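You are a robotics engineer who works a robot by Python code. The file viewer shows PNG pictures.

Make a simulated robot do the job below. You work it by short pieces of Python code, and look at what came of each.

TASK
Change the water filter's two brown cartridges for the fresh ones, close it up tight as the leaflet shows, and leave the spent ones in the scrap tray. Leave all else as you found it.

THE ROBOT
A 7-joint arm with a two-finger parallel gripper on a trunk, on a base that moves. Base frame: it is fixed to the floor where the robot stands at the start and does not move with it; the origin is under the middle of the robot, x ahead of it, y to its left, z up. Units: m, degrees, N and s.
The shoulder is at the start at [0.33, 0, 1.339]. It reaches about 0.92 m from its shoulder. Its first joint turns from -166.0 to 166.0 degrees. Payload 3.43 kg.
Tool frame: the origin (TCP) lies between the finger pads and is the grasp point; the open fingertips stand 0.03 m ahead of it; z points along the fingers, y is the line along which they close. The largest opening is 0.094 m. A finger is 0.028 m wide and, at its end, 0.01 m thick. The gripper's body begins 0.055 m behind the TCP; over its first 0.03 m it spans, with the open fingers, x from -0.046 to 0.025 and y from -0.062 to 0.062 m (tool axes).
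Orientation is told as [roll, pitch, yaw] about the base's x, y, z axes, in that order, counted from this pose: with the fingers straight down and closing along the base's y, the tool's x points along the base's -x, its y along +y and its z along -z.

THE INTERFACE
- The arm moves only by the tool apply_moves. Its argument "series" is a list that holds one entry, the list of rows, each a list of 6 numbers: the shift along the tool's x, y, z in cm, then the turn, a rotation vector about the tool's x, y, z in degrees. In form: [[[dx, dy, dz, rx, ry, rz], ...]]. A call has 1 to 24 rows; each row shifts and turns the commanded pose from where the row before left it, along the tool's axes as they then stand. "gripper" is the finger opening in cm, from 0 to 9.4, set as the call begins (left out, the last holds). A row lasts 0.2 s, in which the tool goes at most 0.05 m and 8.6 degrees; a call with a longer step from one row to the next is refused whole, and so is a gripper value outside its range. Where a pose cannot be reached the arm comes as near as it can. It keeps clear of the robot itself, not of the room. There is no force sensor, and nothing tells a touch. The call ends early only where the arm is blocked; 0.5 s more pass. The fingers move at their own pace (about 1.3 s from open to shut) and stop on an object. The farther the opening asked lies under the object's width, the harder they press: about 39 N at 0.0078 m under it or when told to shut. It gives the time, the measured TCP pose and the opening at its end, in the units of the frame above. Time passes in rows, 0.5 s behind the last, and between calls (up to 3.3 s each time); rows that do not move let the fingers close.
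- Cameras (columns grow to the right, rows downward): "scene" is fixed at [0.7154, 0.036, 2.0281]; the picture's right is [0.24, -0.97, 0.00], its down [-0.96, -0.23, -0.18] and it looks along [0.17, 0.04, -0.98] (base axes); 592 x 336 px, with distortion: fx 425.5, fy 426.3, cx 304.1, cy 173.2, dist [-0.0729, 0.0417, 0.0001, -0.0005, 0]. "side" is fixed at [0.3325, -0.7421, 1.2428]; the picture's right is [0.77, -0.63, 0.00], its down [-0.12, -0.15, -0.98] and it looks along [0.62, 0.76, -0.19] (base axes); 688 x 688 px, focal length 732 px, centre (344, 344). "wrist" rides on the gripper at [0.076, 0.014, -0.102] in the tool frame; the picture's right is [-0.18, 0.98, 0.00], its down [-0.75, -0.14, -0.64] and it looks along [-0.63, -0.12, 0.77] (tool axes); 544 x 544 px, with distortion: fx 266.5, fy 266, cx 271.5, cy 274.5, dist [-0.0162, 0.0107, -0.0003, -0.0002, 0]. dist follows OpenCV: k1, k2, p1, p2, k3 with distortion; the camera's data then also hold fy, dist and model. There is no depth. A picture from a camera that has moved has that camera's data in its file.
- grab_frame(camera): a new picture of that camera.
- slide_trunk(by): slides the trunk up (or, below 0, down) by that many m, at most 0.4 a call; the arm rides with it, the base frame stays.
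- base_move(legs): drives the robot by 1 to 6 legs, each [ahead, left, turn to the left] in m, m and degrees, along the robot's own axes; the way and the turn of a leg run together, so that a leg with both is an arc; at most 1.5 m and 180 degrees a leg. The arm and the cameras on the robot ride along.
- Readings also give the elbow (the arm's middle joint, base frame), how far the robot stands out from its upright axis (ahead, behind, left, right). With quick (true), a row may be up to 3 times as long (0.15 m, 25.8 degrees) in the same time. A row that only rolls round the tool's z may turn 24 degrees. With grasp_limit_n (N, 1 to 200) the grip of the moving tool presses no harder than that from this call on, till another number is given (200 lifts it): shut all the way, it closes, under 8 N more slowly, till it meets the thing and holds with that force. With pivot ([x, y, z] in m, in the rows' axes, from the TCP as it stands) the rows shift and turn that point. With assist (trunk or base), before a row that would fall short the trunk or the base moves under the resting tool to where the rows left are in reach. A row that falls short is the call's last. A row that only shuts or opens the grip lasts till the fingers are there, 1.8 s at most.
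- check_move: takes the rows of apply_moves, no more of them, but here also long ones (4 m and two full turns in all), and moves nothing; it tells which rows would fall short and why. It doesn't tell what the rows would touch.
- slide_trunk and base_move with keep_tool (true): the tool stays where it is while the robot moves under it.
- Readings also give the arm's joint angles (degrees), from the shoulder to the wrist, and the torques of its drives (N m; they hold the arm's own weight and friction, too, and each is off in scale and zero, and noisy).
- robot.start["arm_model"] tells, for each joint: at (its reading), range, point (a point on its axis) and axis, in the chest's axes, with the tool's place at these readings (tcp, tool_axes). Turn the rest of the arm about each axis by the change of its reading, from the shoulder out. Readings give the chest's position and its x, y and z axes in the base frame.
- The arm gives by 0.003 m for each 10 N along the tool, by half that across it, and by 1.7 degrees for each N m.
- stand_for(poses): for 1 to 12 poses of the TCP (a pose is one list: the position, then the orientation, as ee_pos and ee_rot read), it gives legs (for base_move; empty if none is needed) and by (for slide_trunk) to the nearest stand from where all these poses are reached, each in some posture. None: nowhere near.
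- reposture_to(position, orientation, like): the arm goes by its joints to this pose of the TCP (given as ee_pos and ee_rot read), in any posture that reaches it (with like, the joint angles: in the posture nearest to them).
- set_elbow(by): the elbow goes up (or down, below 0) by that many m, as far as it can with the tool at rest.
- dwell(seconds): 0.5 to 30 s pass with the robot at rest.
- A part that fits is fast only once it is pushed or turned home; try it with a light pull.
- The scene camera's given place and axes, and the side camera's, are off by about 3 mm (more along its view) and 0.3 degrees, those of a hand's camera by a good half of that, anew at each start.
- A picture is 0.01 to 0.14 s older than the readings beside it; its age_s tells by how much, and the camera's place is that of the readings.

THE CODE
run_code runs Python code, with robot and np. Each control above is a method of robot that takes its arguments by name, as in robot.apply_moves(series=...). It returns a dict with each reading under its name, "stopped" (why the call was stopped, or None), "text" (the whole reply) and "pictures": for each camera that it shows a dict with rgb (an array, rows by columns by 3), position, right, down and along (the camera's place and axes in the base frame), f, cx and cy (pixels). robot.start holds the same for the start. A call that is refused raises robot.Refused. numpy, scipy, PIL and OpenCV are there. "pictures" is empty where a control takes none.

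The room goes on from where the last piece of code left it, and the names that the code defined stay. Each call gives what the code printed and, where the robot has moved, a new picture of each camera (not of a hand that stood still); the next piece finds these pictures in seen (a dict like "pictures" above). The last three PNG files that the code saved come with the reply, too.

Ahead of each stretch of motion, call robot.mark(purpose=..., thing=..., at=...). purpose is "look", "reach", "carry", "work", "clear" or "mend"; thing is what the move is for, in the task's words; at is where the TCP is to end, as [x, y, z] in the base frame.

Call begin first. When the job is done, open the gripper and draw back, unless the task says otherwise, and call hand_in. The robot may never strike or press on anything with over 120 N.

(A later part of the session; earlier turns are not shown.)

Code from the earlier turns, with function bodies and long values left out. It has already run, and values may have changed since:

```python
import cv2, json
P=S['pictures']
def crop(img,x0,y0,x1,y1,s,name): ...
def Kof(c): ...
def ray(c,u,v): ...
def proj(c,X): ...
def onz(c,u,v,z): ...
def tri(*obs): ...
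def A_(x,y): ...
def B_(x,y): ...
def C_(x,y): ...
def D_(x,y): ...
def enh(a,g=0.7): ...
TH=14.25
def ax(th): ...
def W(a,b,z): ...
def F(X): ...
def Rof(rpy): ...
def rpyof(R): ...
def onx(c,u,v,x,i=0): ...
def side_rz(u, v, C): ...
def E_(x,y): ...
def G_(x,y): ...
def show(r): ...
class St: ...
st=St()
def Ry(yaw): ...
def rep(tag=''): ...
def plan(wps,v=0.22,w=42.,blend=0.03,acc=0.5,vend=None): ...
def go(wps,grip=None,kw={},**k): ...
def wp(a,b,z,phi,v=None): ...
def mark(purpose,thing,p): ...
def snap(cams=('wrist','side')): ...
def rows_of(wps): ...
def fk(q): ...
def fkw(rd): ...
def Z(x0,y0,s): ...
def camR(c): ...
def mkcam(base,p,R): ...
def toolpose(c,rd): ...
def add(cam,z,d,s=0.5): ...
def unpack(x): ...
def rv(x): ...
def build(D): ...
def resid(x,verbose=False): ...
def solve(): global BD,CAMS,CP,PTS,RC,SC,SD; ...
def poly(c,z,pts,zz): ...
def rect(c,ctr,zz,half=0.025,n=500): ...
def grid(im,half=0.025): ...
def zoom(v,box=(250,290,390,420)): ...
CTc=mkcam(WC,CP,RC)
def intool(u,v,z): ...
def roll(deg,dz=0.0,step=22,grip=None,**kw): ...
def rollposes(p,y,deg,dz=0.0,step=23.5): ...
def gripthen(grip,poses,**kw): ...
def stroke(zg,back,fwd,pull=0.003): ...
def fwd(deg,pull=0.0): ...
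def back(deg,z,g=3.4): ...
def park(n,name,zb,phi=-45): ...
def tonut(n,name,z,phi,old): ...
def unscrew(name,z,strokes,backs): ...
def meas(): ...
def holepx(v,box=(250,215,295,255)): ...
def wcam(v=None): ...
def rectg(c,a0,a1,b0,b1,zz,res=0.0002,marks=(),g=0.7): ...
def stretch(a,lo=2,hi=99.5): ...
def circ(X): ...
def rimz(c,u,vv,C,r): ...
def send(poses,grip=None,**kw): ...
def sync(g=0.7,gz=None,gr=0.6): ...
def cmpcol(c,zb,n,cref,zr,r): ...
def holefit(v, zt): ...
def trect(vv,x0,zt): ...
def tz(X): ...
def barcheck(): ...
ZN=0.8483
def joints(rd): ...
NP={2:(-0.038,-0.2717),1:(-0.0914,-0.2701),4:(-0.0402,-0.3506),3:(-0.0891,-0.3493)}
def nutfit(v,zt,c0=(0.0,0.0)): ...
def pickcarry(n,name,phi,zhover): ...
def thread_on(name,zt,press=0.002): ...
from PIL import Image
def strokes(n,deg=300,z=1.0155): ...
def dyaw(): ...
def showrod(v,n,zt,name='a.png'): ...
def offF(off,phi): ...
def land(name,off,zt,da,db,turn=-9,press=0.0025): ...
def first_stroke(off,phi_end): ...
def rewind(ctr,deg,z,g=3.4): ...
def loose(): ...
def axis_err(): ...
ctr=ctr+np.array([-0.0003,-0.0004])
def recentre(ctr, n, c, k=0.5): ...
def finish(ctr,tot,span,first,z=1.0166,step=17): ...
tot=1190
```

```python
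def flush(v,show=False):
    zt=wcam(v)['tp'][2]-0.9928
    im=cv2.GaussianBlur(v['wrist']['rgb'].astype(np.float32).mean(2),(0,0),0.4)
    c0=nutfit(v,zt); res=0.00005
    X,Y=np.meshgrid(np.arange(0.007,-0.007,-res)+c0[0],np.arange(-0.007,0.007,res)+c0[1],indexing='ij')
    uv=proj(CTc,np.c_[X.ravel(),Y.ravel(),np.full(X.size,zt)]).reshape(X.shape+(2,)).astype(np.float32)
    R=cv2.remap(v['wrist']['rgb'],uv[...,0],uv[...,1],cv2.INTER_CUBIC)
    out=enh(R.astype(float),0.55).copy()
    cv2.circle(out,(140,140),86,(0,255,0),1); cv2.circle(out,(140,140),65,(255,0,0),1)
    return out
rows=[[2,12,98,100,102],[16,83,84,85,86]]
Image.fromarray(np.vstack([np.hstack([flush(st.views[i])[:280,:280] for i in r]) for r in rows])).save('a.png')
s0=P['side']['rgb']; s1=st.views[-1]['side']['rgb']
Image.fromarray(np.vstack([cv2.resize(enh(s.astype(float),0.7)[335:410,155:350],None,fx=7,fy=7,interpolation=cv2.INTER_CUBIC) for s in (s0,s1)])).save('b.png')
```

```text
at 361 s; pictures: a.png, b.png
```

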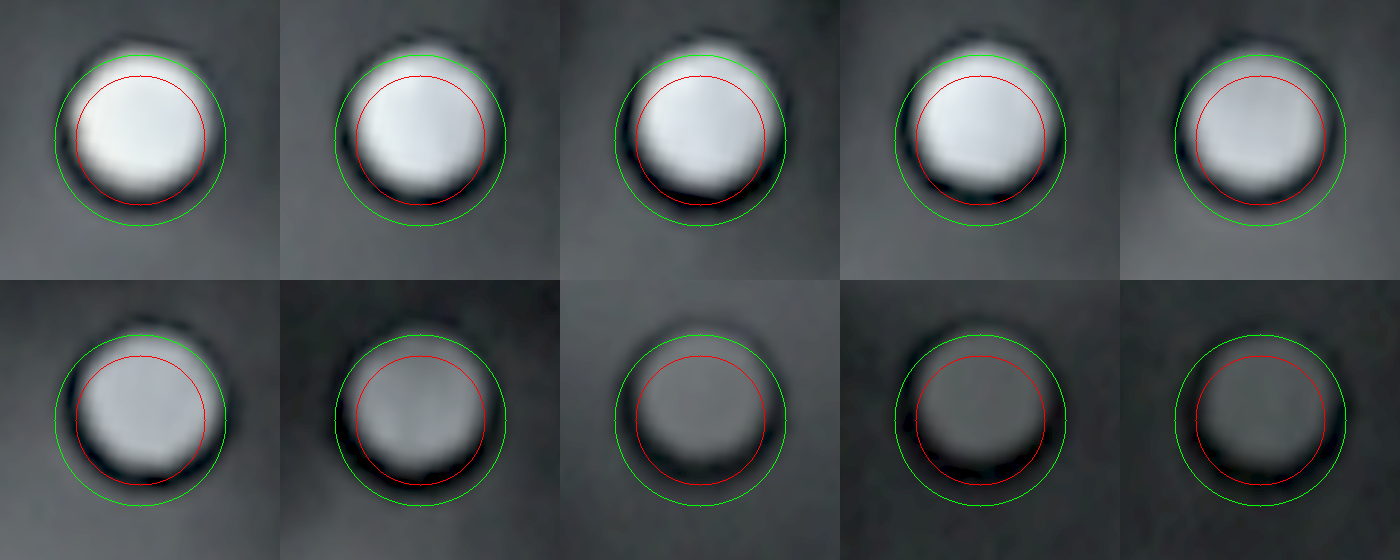

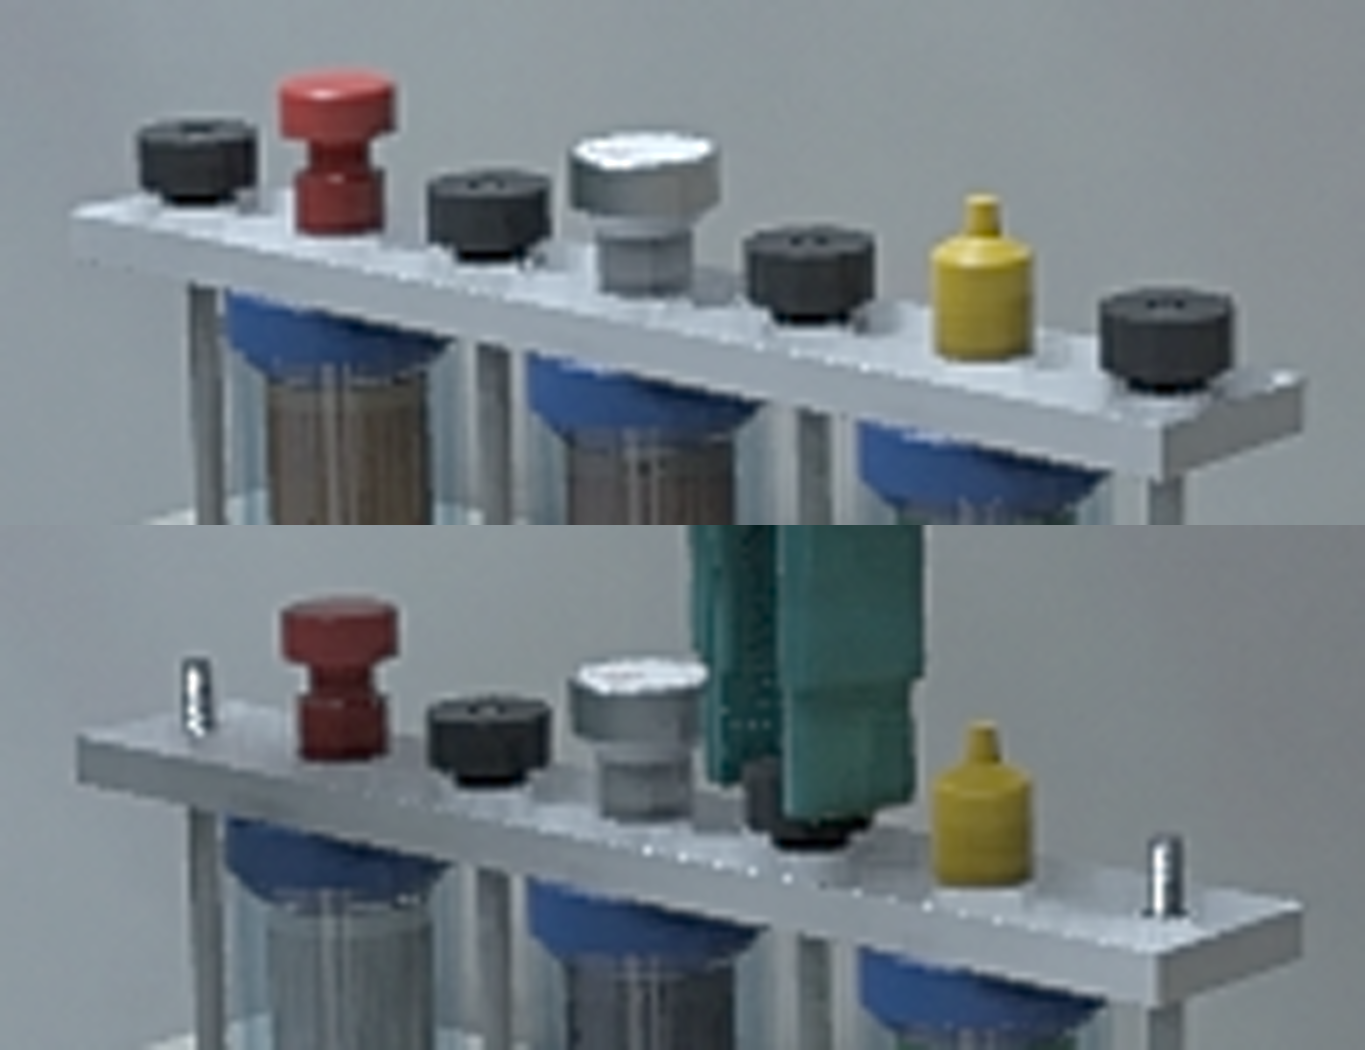

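```python
def leave_and_reach(name0,n,name,phi):
    a,b,_=F(st.p)
    mark('clear',name0,W(a,b,1.06))
    send([(st.p.copy(),st.yaw)],grip=3.5); rep('open'); sync(0.6)
    a,b,_=F(st.p); ph=st.yaw-TH
    mark('reach',name,W(*NP[n],ZN))
    go([wp(a,b,1.07,ph+6),wp(0.75*NP[n][0],min(NP[n][1]+0.05,-0.25),1.07,phi-0.2*(phi-ph)),wp(*NP[n],0.96,phi-5),wp(*NP[n],0.878,phi,0.12)],grip=3.8,blend=[0.025,0.05,0.03])
    print(F(st.last['elbow']),st.last['joint angles'])
    v=snap(); c=wcam(v); print(F(c['tp']))
    Image.fromarray(rectg(c,NP[n][0]-0.03,NP[n][0]+0.03,NP[n][1]-0.03,NP[n][1]+0.03,0.8261,0.0001,marks=[(*NP[n],0.0043),(*NP[n],0.0146)])).save('a.png')
leave_and_reach('third nut',1,'left-hand nut',-45)
```

```text
open t 361.4 cmd [-0.0002 -0.0479  1.0164] phi -202.0 err(mm) [-1.2 -1.2 -1.8] rp [0.0, 0.0] dyaw 0.1 gap 0.035 q7 140.8 tq [-0.68, 18.78, -10.13, 1.63, -0.96, 0.16, 0.13] 
sync [-1.5 -1.3 -1.4] [-0.02  0.01  0.14]
STOPPED clock: 362.3
ee_pos: [0.9444, 0.1844, 1.0291]
ee_rot: [0.1, 0.1, 173.5]
finger_gap: 0.0378
joint angles: [-46.0, 88.9, 104.6, 106.1, -84.8, -76.1, 139.9]
joint torques: [-0.96, 18.55, -10.31, 1.83, -1.05, 0.2, 0.11]
elbow: [0.7446, 0.4349, 1.3184]
joints allow a turn about the tool's z of: [0.0, -320.0]
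trunk travel left (down, up): [-0.528, 0.082]
robot x, y, heading: [0.2112, 0.0509, 14.2]
stands out: [0.852, 0.45, 0.325, 0.324]
chest position: [0.5302, 0.1315, 1.3323]
chest axes: [[0.9689, 0.2474, -0.0002], [-0.2474, 0.9689, -0.0001], [0.0001, 0.0001, 1.0]]
stopped in row 3: the arm was blocked (arm near the robot's body); the commanded pose is now the measured one
23 rows t 362.3 cmd [-0.0914 -0.2701  0.878 ] phi -45.0 err(mm) [ 90.2 221.  151.1] rp [0.1, 0.1] dyaw -155.8 gap 0.0378 q7 139.9 tq [-0.96, 18.55, -10.31, 1.83, -1.05, 0.2, 0.11] stopped in row 3: the arm was blocked (arm near the robot's body); the commanded pose is now the measured one
[-0.1332  0.2429  1.3184] [-46.0, 88.9, 104.6, 106.1, -84.8, -76.1, 139.9]
[-0.0009 -0.0493  1.0293]
at 362 s; pictures: scene, wrist, side, a.png
```

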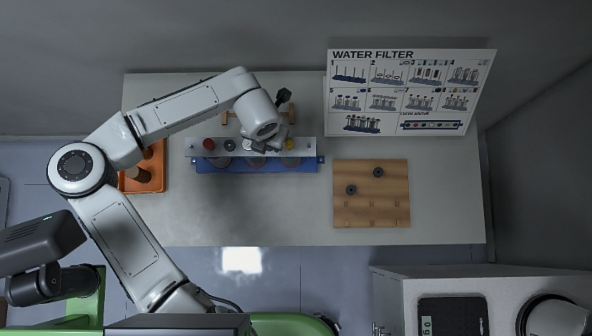

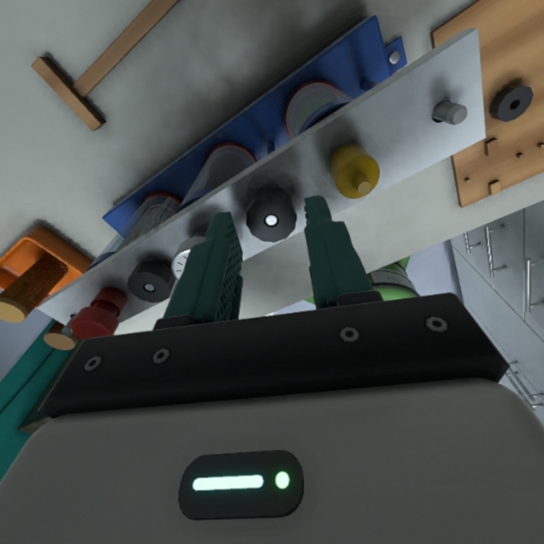

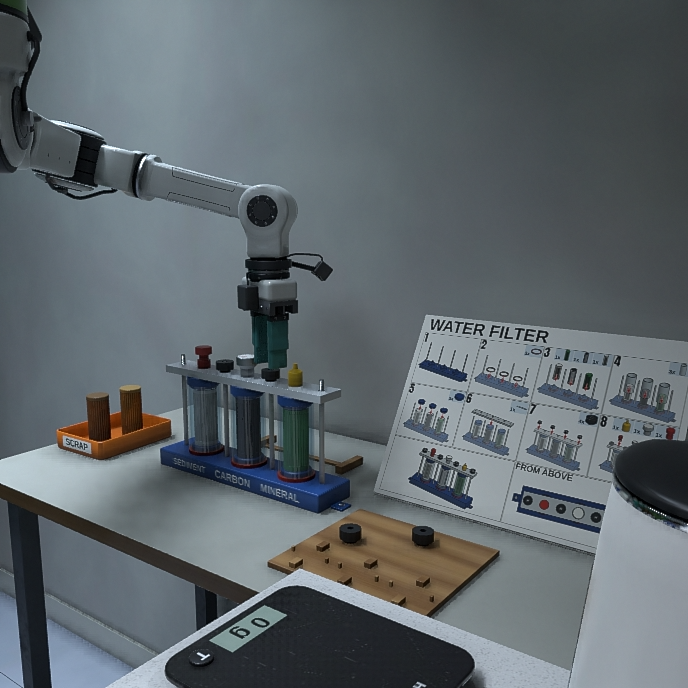

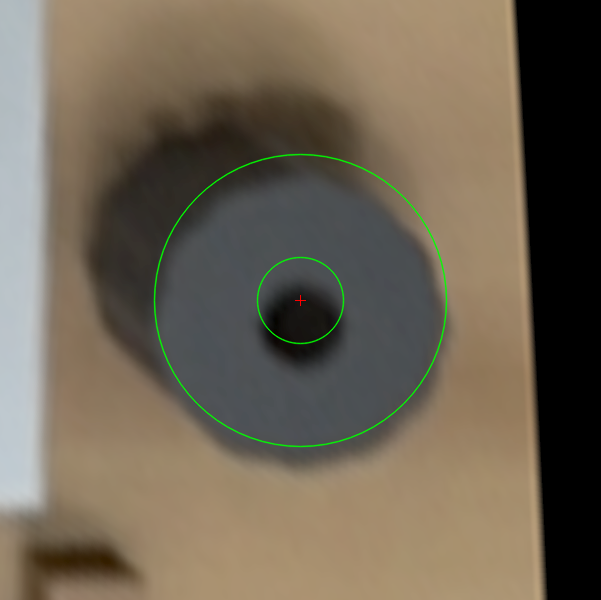

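```python
p,R=meas(); c=wcam(); st.p=(p+c['tp'])/2; st.yaw=st.last['ee_rot'][2]-360; st.tilt=np.zeros(3)
print(F(st.p),st.yaw-TH)
a,b,_=F(st.p); ph=st.yaw-TH; phi=-45;n=1
for name,w in {'same':[wp(a,b,1.07,ph+6),wp(0.75*NP[n][0],-0.25,1.07,phi-0.2*(phi-ph)),wp(*NP[n],0.96,phi-5),wp(*NP[n],0.878,phi,0.12)],
               'turn':[wp(a,b,1.06,ph+25),wp(0.75*NP[n][0],-0.25,1.065,phi-0.2*(phi-ph)),wp(*NP[n],0.96,phi-5),wp(*NP[n],0.878,phi,0.12)]}.items():
    ps=plan(w,blend=[0.02,0.05,0.03]); print(name,len(ps))
    try: print(robot.check_move(series=[rows_of(ps[:24])])['text'])
    except Exception as e: print(e)
```

```text
[-0.0009 -0.0493  1.0293] -200.75
same 23
a row must be a list of 6 entries
turn 23
a row must be a list of 6 entries
at 362 s; pictures: none, as the robot has not moved
```

```python
for name,w in {'same':[wp(a,b,1.07,ph+6),wp(0.75*NP[n][0],-0.25,1.07,phi-0.2*(phi-ph)),wp(*NP[n],0.96,phi-5),wp(*NP[n],0.878,phi,0.12)],
               'turn':[wp(a,b,1.06,ph+25),wp(0.75*NP[n][0],-0.25,1.065,phi-0.2*(phi-ph)),wp(*NP[n],0.96,phi-5),wp(*NP[n],0.878,phi,0.12)]}.items():
    ps=plan(w,blend=[0.02,0.05,0.03]); print(name,len(ps))
    try: print(robot.check_move(series=rows_of(ps[:24]))['text'])
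    except Exception as e: print(e)
for p,y,o in st.log[-60:]:
    print(o['clock'],round(y-TH),F(np.array(o['elbow'])),o['joint angles'],o['chest position'][2])
```

```text
same 23
every row is in reach
turn 23
every row is in reach
256.8 -90 [-0.1819  0.2739  1.2487] [-55.0, 75.6, 94.3, 106.1, -75.0, -90.1, 38.3] 1.3412
257.3 -90 [-0.1815  0.2767  1.2448] [-55.4, 75.3, 94.6, 106.3, -74.7, -89.9, 38.4] 1.3412
258.6 -90 [-0.1836  0.2747  1.2416] [-55.5, 74.7, 95.3, 105.8, -74.0, -89.3, 39.4] 1.3412
259.9 -90 [-0.1832  0.2733  1.2307] [-55.6, 73.4, 96.4, 104.9, -72.4, -88.4, 40.0] 1.3429
261.4 -90 [-0.1839  0.2725  1.228 ] [-54.9, 73.3, 96.9, 104.9, -71.4, -89.0, 39.1] 1.3414
262.0 -90 [-0.1802  0.2716  1.2337] [-54.9, 73.9, 97.4, 104.9, -72.0, -88.0, 39.0] 1.3409
262.9 -90 [-0.1842  0.2739  1.2333] [-55.5, 73.9, 96.9, 105.4, -72.6, -88.2, 38.8] 1.3399
263.4 -90 [-0.1851  0.2719  1.2307] [-55.4, 73.9, 96.8, 105.0, -72.6, -88.2, 39.0] 1.3399
263.7 -90 [-0.1851  0.2719  1.2307] [-55.4, 73.9, 96.8, 105.1, -72.6, -88.1, 38.9] 1.34
264.8 -90 [-0.1886  0.272   1.2249] [-56.0, 72.8, 97.3, 104.5, -72.2, -86.9, 40.4] 1.3401
265.6 -90 [-0.1837  0.2695  1.225 ] [-55.6, 72.9, 97.7, 104.4, -71.7, -87.2, 40.0] 1.3399
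269.6 15 [-0.122   0.0494  1.117 ] [-16.5, 52.8, 88.5, 86.4, -52.9, -89.4, -84.6] 1.3399
271.9 15 [-0.0853  0.0331  1.1671] [-11.8, 64.2, 105.3, 80.2, -65.7, -72.3, -90.7] 1.3389
272.7 15 [-0.0853  0.0331  1.1671] [-11.8, 64.3, 105.3, 80.3, -65.7, -72.3, -90.7] 1.3389
276.4 105 [-0.2193  0.3036  1.2483] [-62.3, 75.8, 93.3, 106.5, -75.7, -90.8, -149.2] 1.3406
277.2 105 [-0.218   0.3033  1.2404] [-62.5, 75.1, 93.9, 106.3, -74.8, -90.3, -149.0] 1.3407
278.0 105 [-0.2171  0.3041  1.2434] [-62.3, 75.1, 93.8, 106.1, -74.7, -90.4, -149.1] 1.3408
279.6 93 [-0.2149  0.3024  1.246 ] [-62.1, 76.2, 95.0, 105.7, -75.6, -89.1, -137.4] 1.3383
280.3 93 [-0.2167  0.3033  1.2394] [-62.1, 75.4, 95.6, 105.3, -74.6, -88.7, -137.2] 1.3385
283.7 -195 [-0.2007  0.3034  1.2915] [-60.3, 83.5, 103.0, 105.0, -80.4, -79.5, 148.3] 1.3398
287.3 105 [-0.237   0.2792  1.1671] [-63.3, 61.9, 84.6, 106.1, -64.0, -102.1, -144.0] 1.3375
291.4 -195 [-0.2044  0.3021  1.2872] [-60.3, 83.3, 103.1, 104.9, -80.2, -79.5, 148.8] 1.338
295.2 105 [-0.2364  0.2734  1.1662] [-63.3, 61.5, 84.4, 106.1, -63.5, -102.5, -143.6] 1.3392
299.3 -195 [-0.2028  0.3042  1.2839] [-60.4, 83.7, 103.0, 105.2, -80.5, -79.2, 148.9] 1.3371
303.2 105 [-0.2354  0.2791  1.1637] [-63.3, 61.6, 84.4, 105.9, -63.8, -102.2, -143.5] 1.3385
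305.7 -30 [-0.2165  0.3009  1.2476] [-62.2, 75.9, 96.9, 105.3, -74.6, -86.9, -14.5] 1.3403
306.6 -50 [-0.2133  0.3046  1.2573] [-61.8, 78.1, 98.4, 105.2, -76.4, -84.8, 5.1] 1.3389
307.4 -70 [-0.2104  0.3034  1.2633] [-61.3, 79.5, 99.9, 104.9, -77.5, -83.2, 24.4] 1.3401
308.1 -80 [-0.2104  0.3025  1.2681] [-61.2, 79.9, 100.2, 104.9, -77.9, -82.7, 34.1] 1.34
308.9 -90 [-0.2067  0.3057  1.2736] [-61.1, 80.4, 100.6, 105.0, -78.1, -82.2, 44.1] 1.34
309.7 -100 [-0.2055  0.3053  1.2783] [-60.8, 81.9, 101.5, 105.1, -79.4, -80.9, 53.7] 1.3369
310.4 -110 [-0.2047  0.3034  1.2804] [-60.7, 82.3, 101.8, 105.0, -79.8, -80.6, 63.4] 1.3369
311.1 -127 [-0.2027  0.3026  1.2876] [-60.4, 83.2, 103.1, 104.9, -80.2, -79.2, 80.3] 1.3397
311.9 -144 [-0.2015  0.3033  1.2884] [-60.3, 83.7, 103.5, 104.7, -80.8, -78.6, 97.3] 1.3397
312.6 -161 [-0.2018  0.3029  1.2854] [-60.7, 82.5, 102.3, 104.9, -79.6, -79.9, 114.4] 1.3388
313.3 -161 [-0.205   0.3055  1.2861] [-60.7, 82.6, 102.5, 105.1, -79.3, -80.1, 114.7] 1.3388
317.5 -45 [-0.0988 -0.0231  1.1427] [-2.3, 58.3, 93.2, 81.7, -59.0, -83.0, -37.4] 1.3393
318.5 -45 [-0.1067 -0.0284  1.132 ] [-1.1, 56.6, 94.6, 77.7, -57.9, -79.6, -36.0] 1.339
319.2 -45 [-0.1067 -0.0284  1.132 ] [-1.2, 56.6, 94.6, 77.8, -57.9, -79.6, -36.0] 1.339
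323.8 105 [-0.1528  0.2399  1.2249] [-48.1, 71.1, 84.2, 107.9, -73.6, -100.9, -162.2] 1.3389
325.0 105 [-0.1643  0.2404  1.2069] [-49.3, 68.7, 87.7, 106.7, -70.1, -98.1, -160.3] 1.3413
326.4 96 [-0.1614  0.2384  1.2086] [-49.2, 68.9, 88.8, 106.1, -70.0, -96.8, -151.3] 1.3413
327.1 96 [-0.1668  0.2377  1.2024] [-49.5, 67.9, 89.7, 105.7, -68.9, -96.2, -150.9] 1.3413
330.5 -225 [-0.1295  0.2384  1.3254] [-45.0, 89.9, 108.2, 105.2, -85.1, -72.4, 164.2] 1.3373
334.3 75 [-0.1577  0.2438  1.2162] [-49.1, 71.1, 92.4, 105.8, -71.1, -92.8, -131.6] 1.3389
338.4 -225 [-0.1264  0.2361  1.3253] [-44.6, 89.8, 108.6, 104.9, -84.9, -72.2, 163.9] 1.3384
342.1 45 [-0.1555  0.2449  1.2364] [-48.8, 74.4, 95.4, 105.5, -73.7, -89.0, -102.5] 1.3388
345.7 -225 [-0.1281  0.2374  1.3262] [-44.7, 89.5, 108.5, 104.7, -84.8, -72.4, 164.2] 1.338
349.4 75 [-0.1576  0.244   1.2212] [-49.2, 71.8, 93.0, 105.7, -71.8, -92.0, -131.8] 1.3385
352.6 -145 [-0.1323  0.242   1.3092] [-45.8, 85.7, 106.1, 104.5, -81.7, -75.5, 84.2] 1.3475
353.3 -162 [-0.1331  0.2396  1.3101] [-45.7, 86.0, 106.5, 104.5, -81.9, -75.1, 101.3] 1.3475
354.4 -207 [-0.1294  0.2371  1.3204] [-44.9, 88.4, 108.4, 104.5, -83.9, -72.7, 145.6] 1.3431
355.3 -224 [-0.1276  0.2354  1.3265] [-44.6, 90.5, 108.8, 104.9, -85.8, -71.8, 162.4] 1.3351
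357.2 -134 [-0.1309  0.244   1.311 ] [-45.7, 87.5, 106.0, 105.3, -83.3, -75.2, 73.0] 1.3349
358.6 -151 [-0.13    0.2428  1.3137] [-45.6, 88.3, 106.7, 105.2, -83.9, -74.0, 89.0] 1.3352
359.3 -168 [-0.1297  0.2408  1.3123] [-45.6, 88.5, 106.8, 105.4, -83.9, -73.8, 106.1] 1.3352
360.0 -185 [-0.1278  0.2393  1.3211] [-45.1, 90.9, 107.4, 105.9, -85.9, -72.9, 123.4] 1.3242
360.7 -202 [-0.1284  0.2408  1.3192] [-45.2, 90.7, 107.2, 105.7, -85.9, -73.1, 140.3] 1.3243
361.4 -202 [-0.1302  0.2382  1.3181] [-45.2, 90.7, 107.3, 105.9, -85.8, -73.0, 140.8] 1.3242
362.3 -45 [-0.1332  0.2429  1.3184] [-46.0, 88.9, 104.6, 106.1, -84.8, -76.1, 139.9] 1.3323
at 362 s; pictures: scene, wrist, side
```

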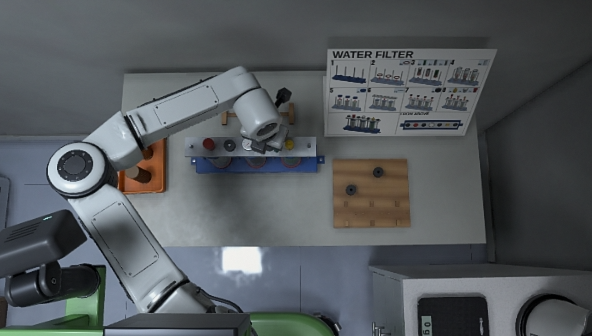

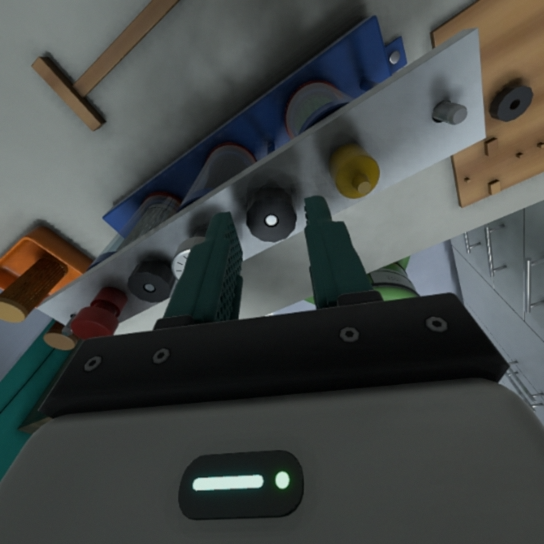

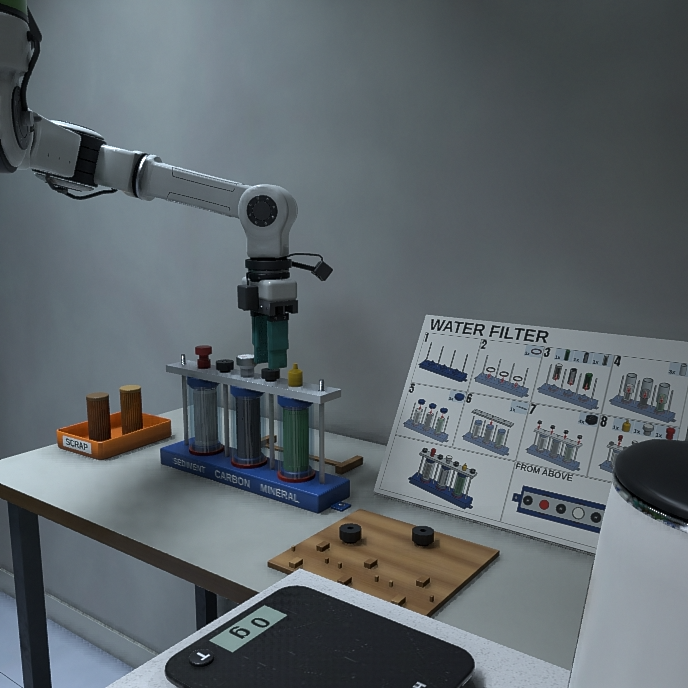

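```python
mark('mend','left-hand nut',st.p)
o=robot.set_elbow(by=-0.03); st.last=o; rep('elbow'); print(F(np.array(o['elbow'])),o['joint angles'])
if not o['stopped']:
    a,b,_=F(st.p); ph=st.yaw-TH
    mark('reach','left-hand nut',W(*NP[1],ZN))
    go([wp(a,b,1.062,ph+12),wp(0.75*NP[n][0],-0.24,1.062,phi-0.2*(phi-ph)),wp(*NP[n],0.97,phi-5),wp(*NP[n],0.885,phi,0.12)],blend=[0.018,0.04,0.03])
    print(F(st.last['elbow']),st.last['joint angles'])
    v=snap(); c=wcam(v); print(F(c['tp']))
    Image.fromarray(rectg(c,NP[n][0]-0.03,NP[n][0]+0.03,NP[n][1]-0.03,NP[n][1]+0.03,0.8261,0.0001,marks=[(*NP[n],0.0043),(*NP[n],0.0146)])).save('a.png')
```

```text
elbow t 363.2 cmd [-0.0009 -0.0493  1.0293] phi -200.8 err(mm) [-0.2  0.3  0. ] rp [0.2, 0.2] dyaw -0.1 gap 0.0378 q7 140.7 tq [-0.27, 17.61, -9.98, 1.77, -1.01, 0.24, 0.04] 
[-0.1408  0.2478  1.2865] [-47.4, 83.8, 99.9, 106.3, -81.3, -82.0, 140.7]
23 rows t 368.4 cmd [-0.0914 -0.2701  0.885 ] phi -45.0 err(mm) [ 2.7 -0.3 -0.9] rp [-0.1, 0.1] dyaw 0.1 gap 0.0378 q7 -37.2 tq [-0.87, 15.86, -9.49, 5.41, -1.0, 0.03, 0.02] 
[-0.1037  0.0578  1.1441] [-16.5, 59.7, 99.9, 94.3, -59.0, -83.7, -37.2]
[-0.089  -0.2699  0.8844]
at 368 s; pictures: scene, wrist, side, a.png
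```

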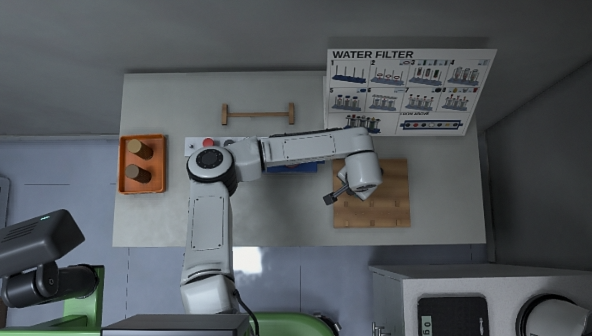

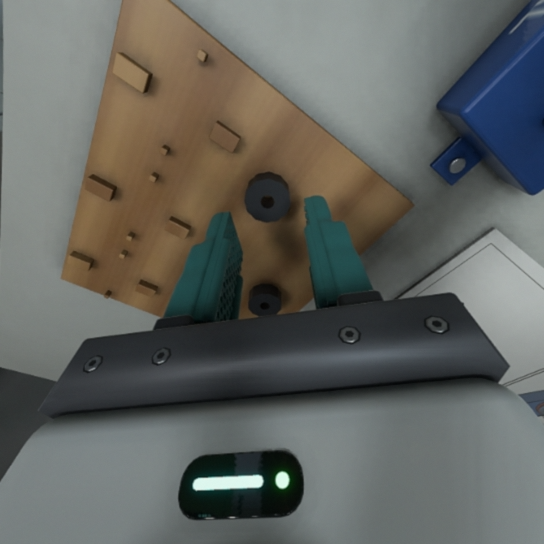

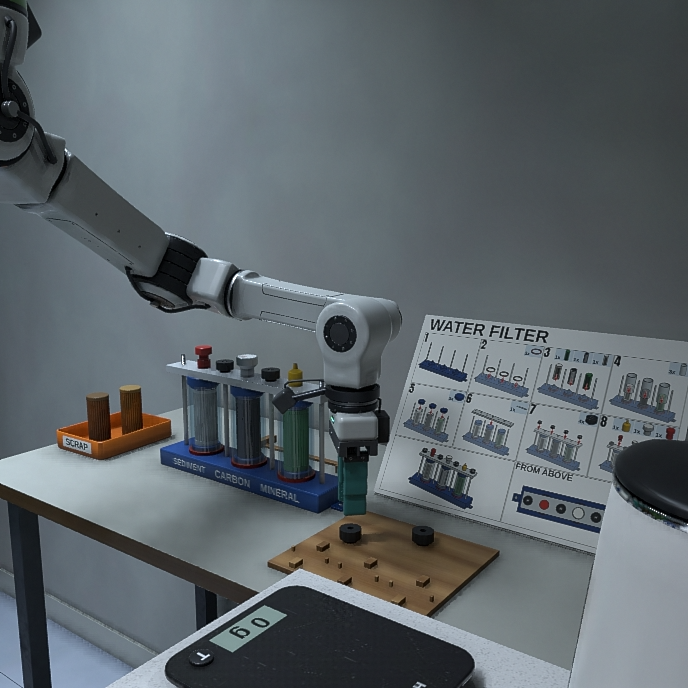

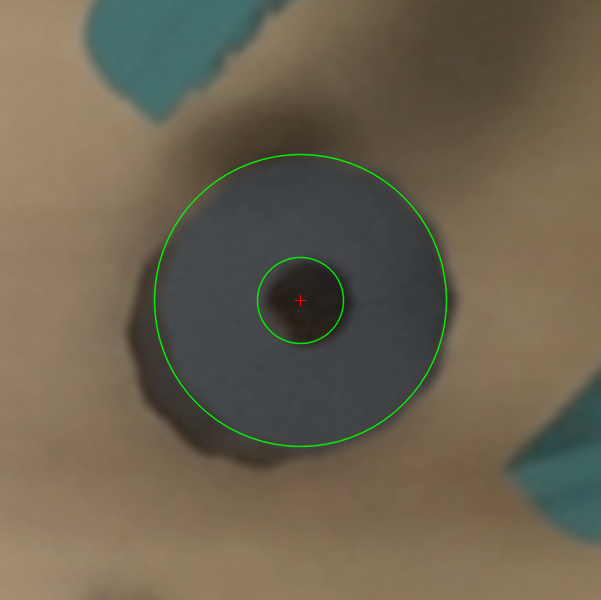

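```python
sync(0.8)
tg=(NP[1][0]-0.0002,NP[1][1]-0.0007)
go([wp(*tg,0.8478,-45,0.08)])
v=snap()
off,zt=pickcarry(1,'left-hand nut',105,0.038)
v=snap(); c=wcam(v); print(F(c['tp']),'foot',F(c['tp']+c['tR']@np.r_[off,zt+0.0188]))
showrod(v,1,zt)
crop(enh(v['side']['rgb'].astype(float),0.7),150,310,230,390,10,'b.png')
crop(enh(v['wrist']['rgb'].astype(float),0.7),180,130,400,320,4,'c.png')
```

```text
sync [ 2.4  0.2 -0.6] [-0.07  0.06  0.06]
3 rows t 370.1 cmd [-0.0916 -0.2708  0.8478] phi -45.0 err(mm) [-2.2 -1.4  1.6] rp [-0.2, 0.1] dyaw 0.1 gap 0.0378 q7 -35.7 tq [-1.1, 15.95, -8.66, 5.2, -0.98, 0.11, 0.02] 
closed t 370.9 cmd [-0.0916 -0.2708  0.8478] phi -45.0 err(mm) [-2.2 -1.3  1.2] rp [0.3, -0.2] dyaw 0.1 gap 0.0269 q7 -36.1 tq [-0.73, 15.75, -8.87, 5.05, -1.03, 0.14, 0.08] 
nut in tool [-0.0006 -0.0006] 0.023735440219715187
21 rows t 375.6 cmd [-0.0014  0.15    1.0733] phi 105.0 err(mm) [-1.8 -0.1  2.2] rp [-0.1, -0.1] dyaw 0.3 gap 0.0269 q7 -134.5 tq [-0.7, 17.61, -10.16, 2.61, -1.14, 0.28, 0.09] 
[-0.2777  0.3328  1.2472] [-73.1, 74.9, 85.6, 103.8, -76.1, -97.6, -134.5]
[-0.0037  0.1503  1.0758] foot [-0.0032  0.1512  1.0332]
at 376 s; pictures: scene, wrist, side, a.png, b.png, c.png
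```

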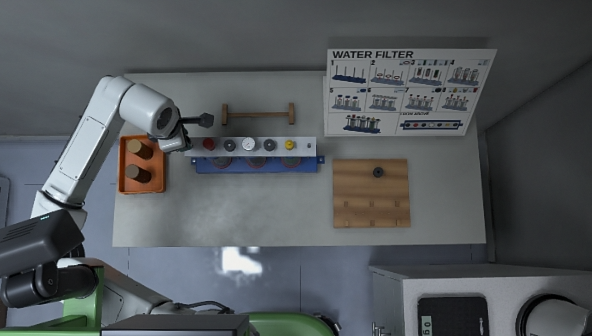

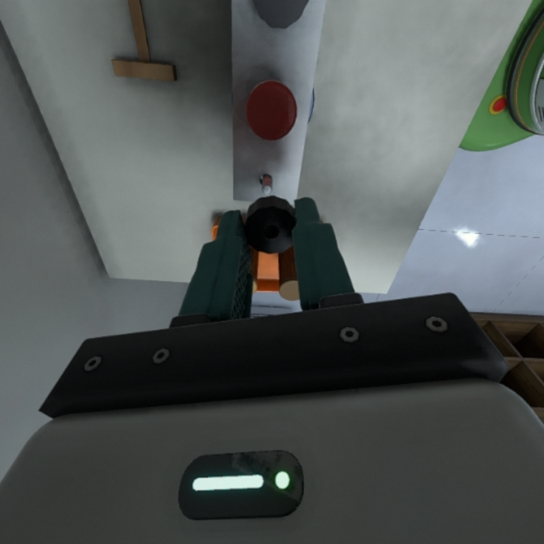

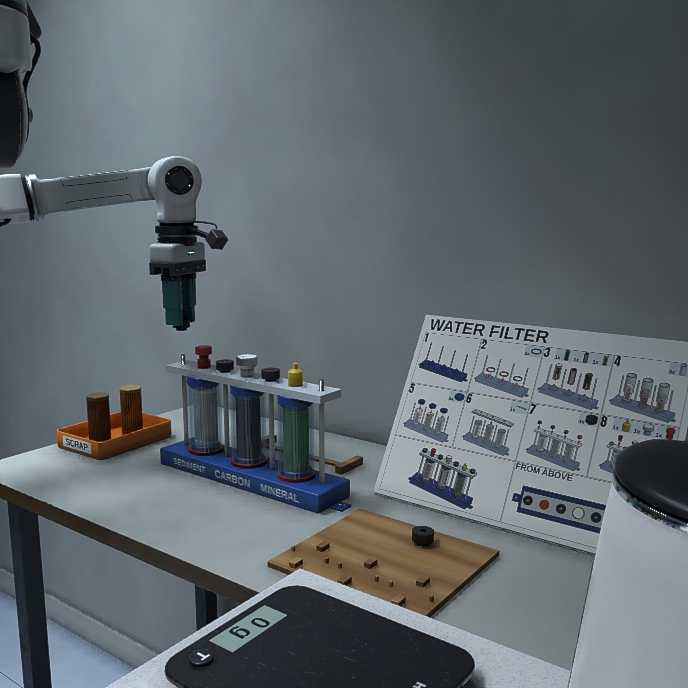

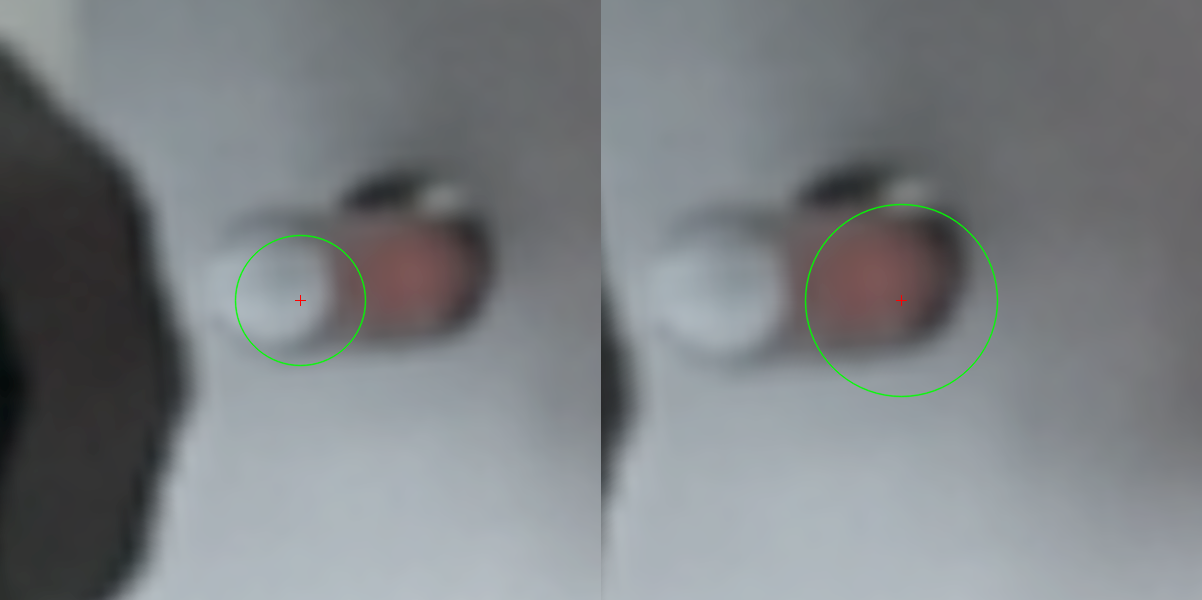

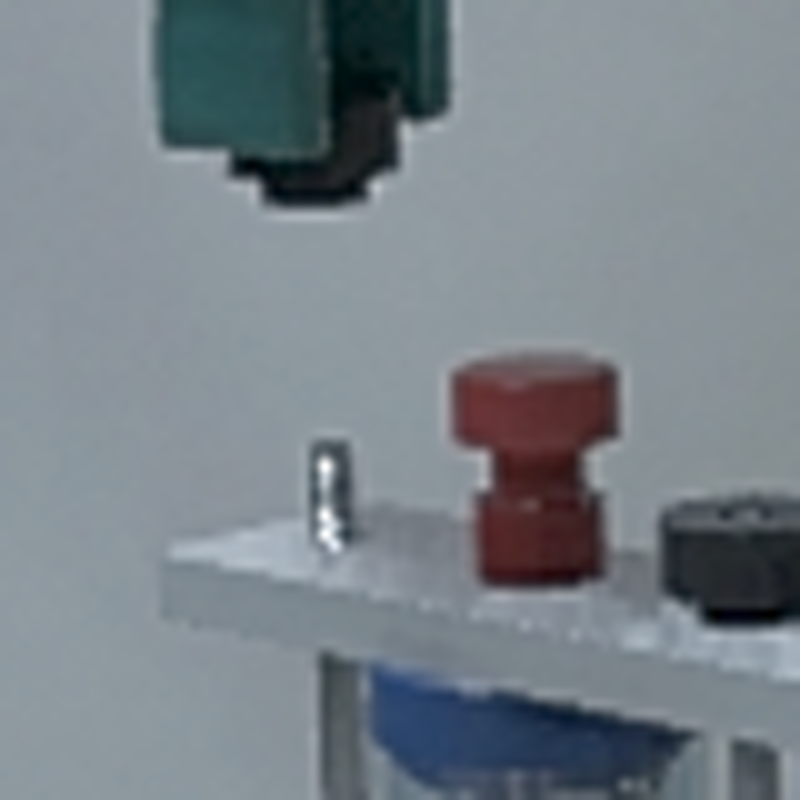

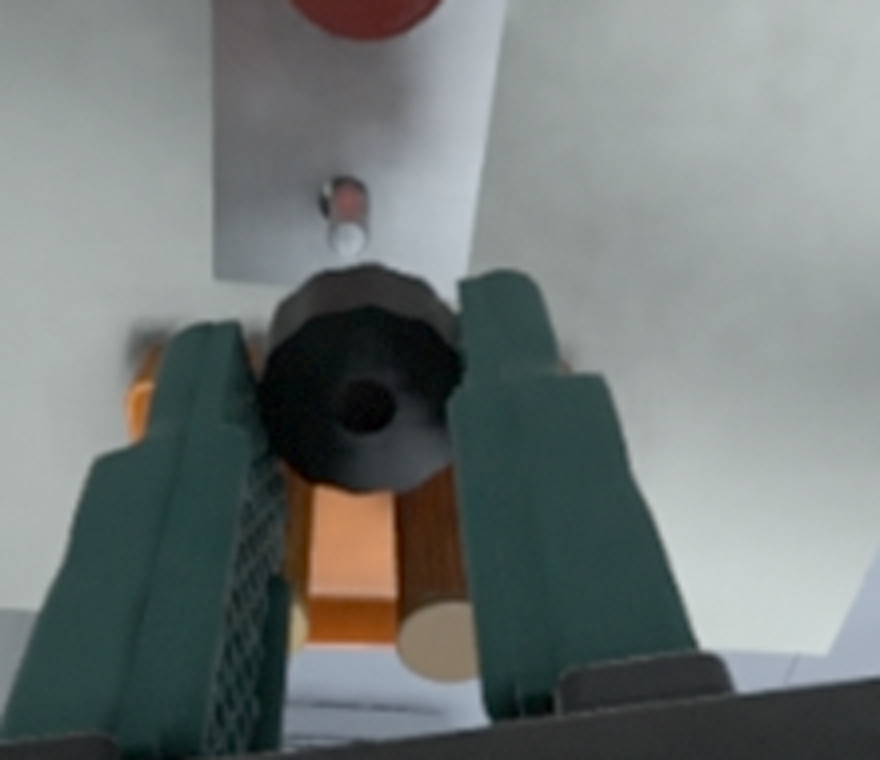

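```python
vA=st.views[-1]
print(intool(272,231.25,zt), nutfit(vA,zt))
a,b,_=F(st.p); ph=st.yaw-TH
ez=wcam(vA)['tp'][2]-st.p[2]
zrod=0.9928+0.0188+zt-ez
mark('carry','left-hand nut',W(a+0.0027,b+0.0006,zrod+0.0035))
go([wp(a+0.0027,b+0.0006,zrod+0.0035,ph,0.05)])
vB=snap()
ims=[]
for v in (vA,vB):
    c=wcam(v); p=c['tp']+c['tR']@np.r_[off,zt+0.0188]; print(F(c['tp']),'foot',F(p))
    ims.append(np.hstack([rectg(c,-0.017,0.017,0.0837,0.1177,1.010,0.00006,marks=[(-0.0004,0.1007,0.014)]),rectg(c,-0.027,0.027,0.135,0.189,0.9743,0.00006*54/34,marks=[(-0.0004,0.1515,0.004)])[:567,:567]]))
print([i.shape for i in ims])
Image.fromarray(np.vstack(ims)).save('a.png')
crop(enh(vB['side']['rgb'].astype(float),0.7),155,320,215,385,14,'b.png')
```

```text
[-0.0006  0.0003  0.0237] [-0.0006 -0.0006]
4 rows t 376.9 cmd [0.0013 0.1506 1.0364] phi 105.0 err(mm) [-3.   0.8 -0.5] rp [-0.1, 0.1] dyaw 0.2 gap 0.0269 q7 -133.0 tq [-1.39, 17.92, -10.46, 3.2, -1.03, 0.24, 0.14] 
[-0.0037  0.1503  1.0758] foot [-0.0032  0.1512  1.0332]
[-0.0018  0.1511  1.0362] foot [-0.0013  0.1518  0.9936]
[(567, 1134, 3), (567, 1134, 3)]
at 377 s; pictures: scene, wrist, side, a.png, b.png
```

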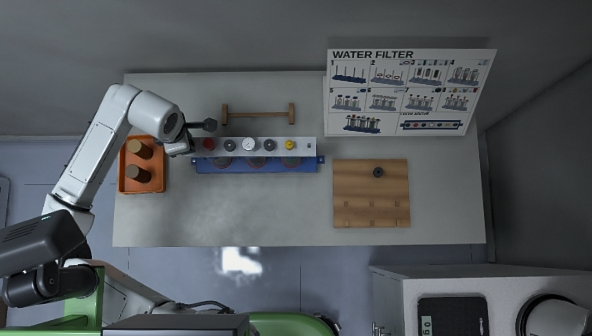

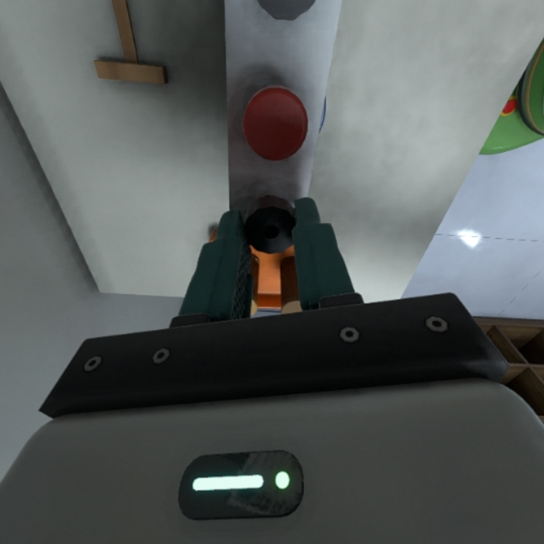

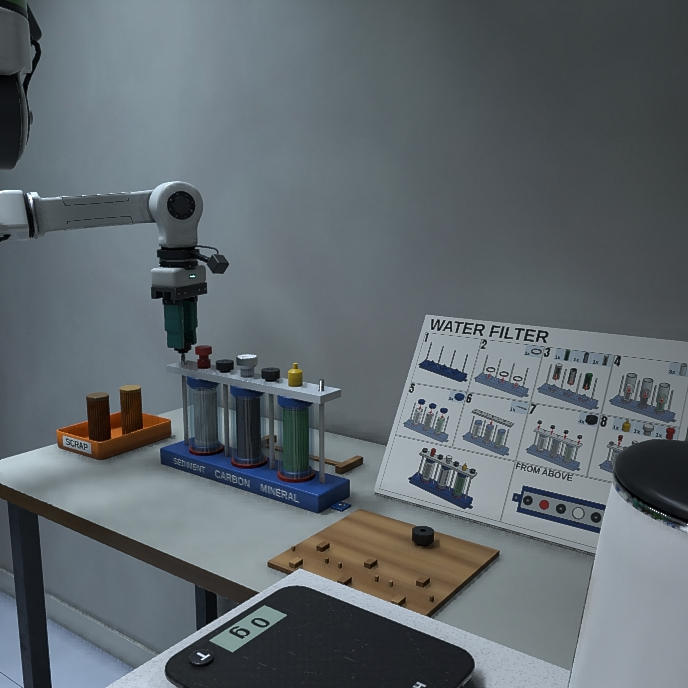

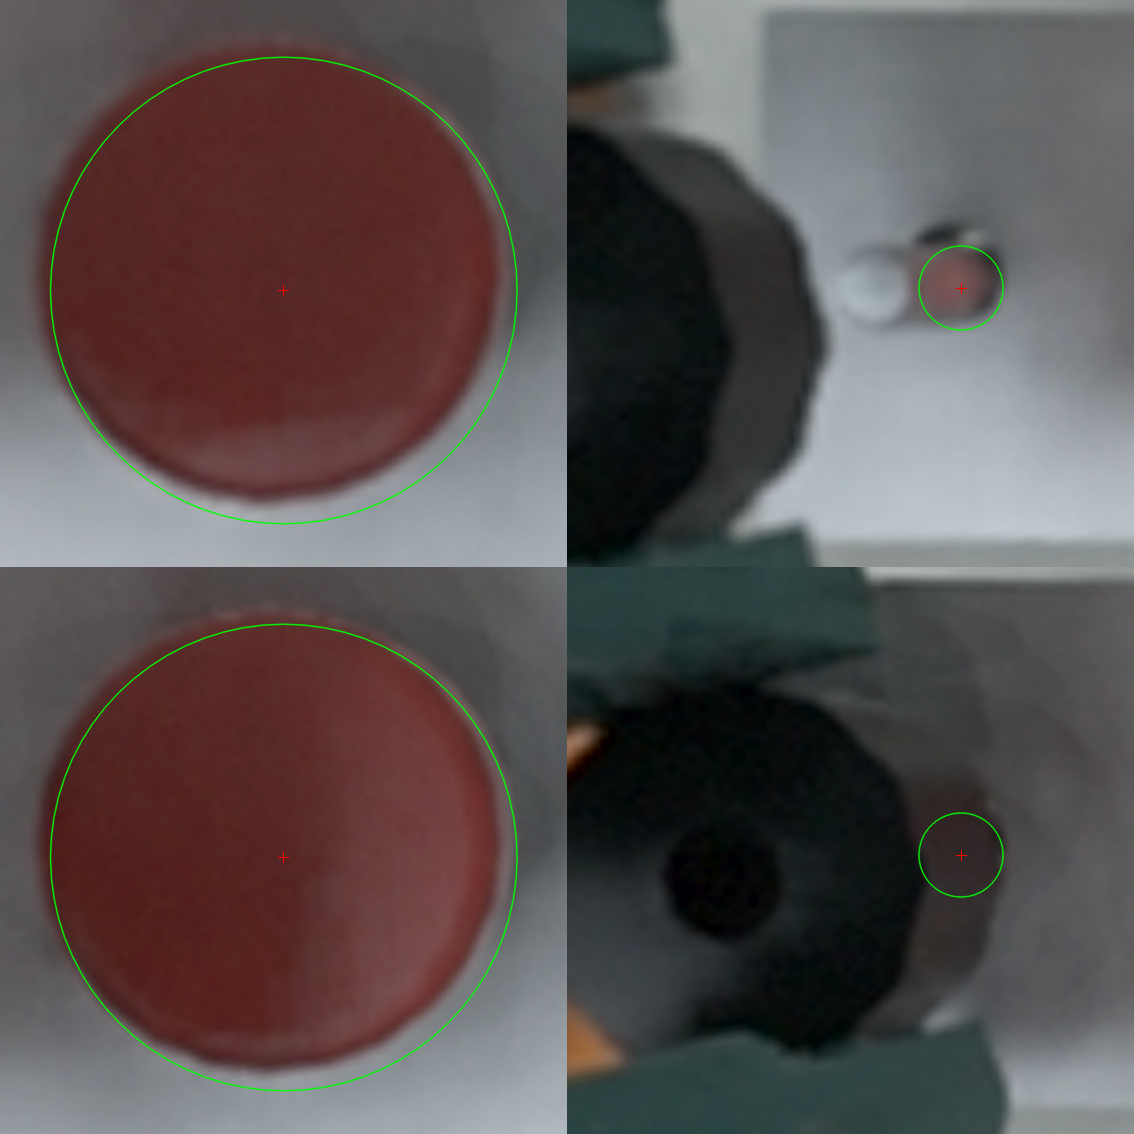

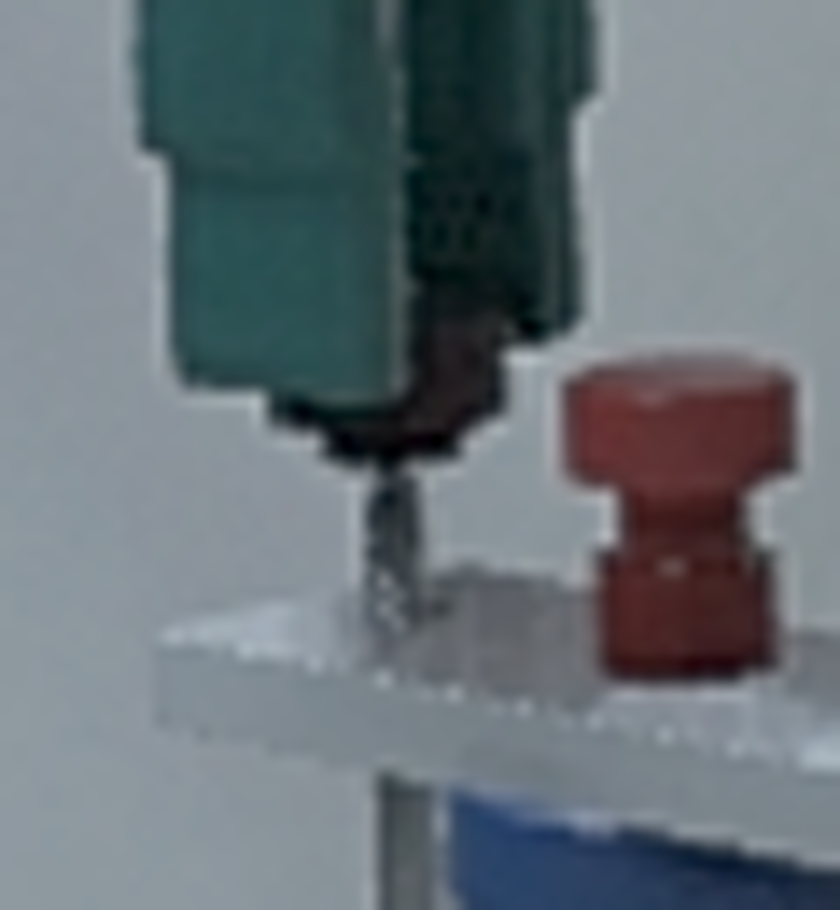

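```python
off=np.array([-0.0005,-0.0003])
ok=land('left-hand nut',off,zt,0.0008,0.0005); print(ok)
zoom(st.views[-1],(135,300,255,400))
```

```text
landed t 378.2 cmd [0.002  0.1511 1.0308] phi 96.0 err(mm) [-2.9 -0.7 -0.5] rp [0.0, 0.0] dyaw 0.3 gap 0.0269 q7 -124.0 tq [-1.26, 18.13, -9.96, 3.41, -1.06, 0.22, 0.01] 
held up by 0.7
3 rows t 379.0 cmd [0.002  0.1511 1.0185] phi 96.0 err(mm) [-2.3 -0.1  2. ] rp [-0.1, 0.0] dyaw 0.3 gap 0.0269 q7 -123.6 tq [0.29, 15.86, -8.7, 3.76, -1.03, 0.35, -0.02] 
nut top 0.9967436884766674
True
at 379 s; pictures: scene, wrist, side, a.png, b.png
```

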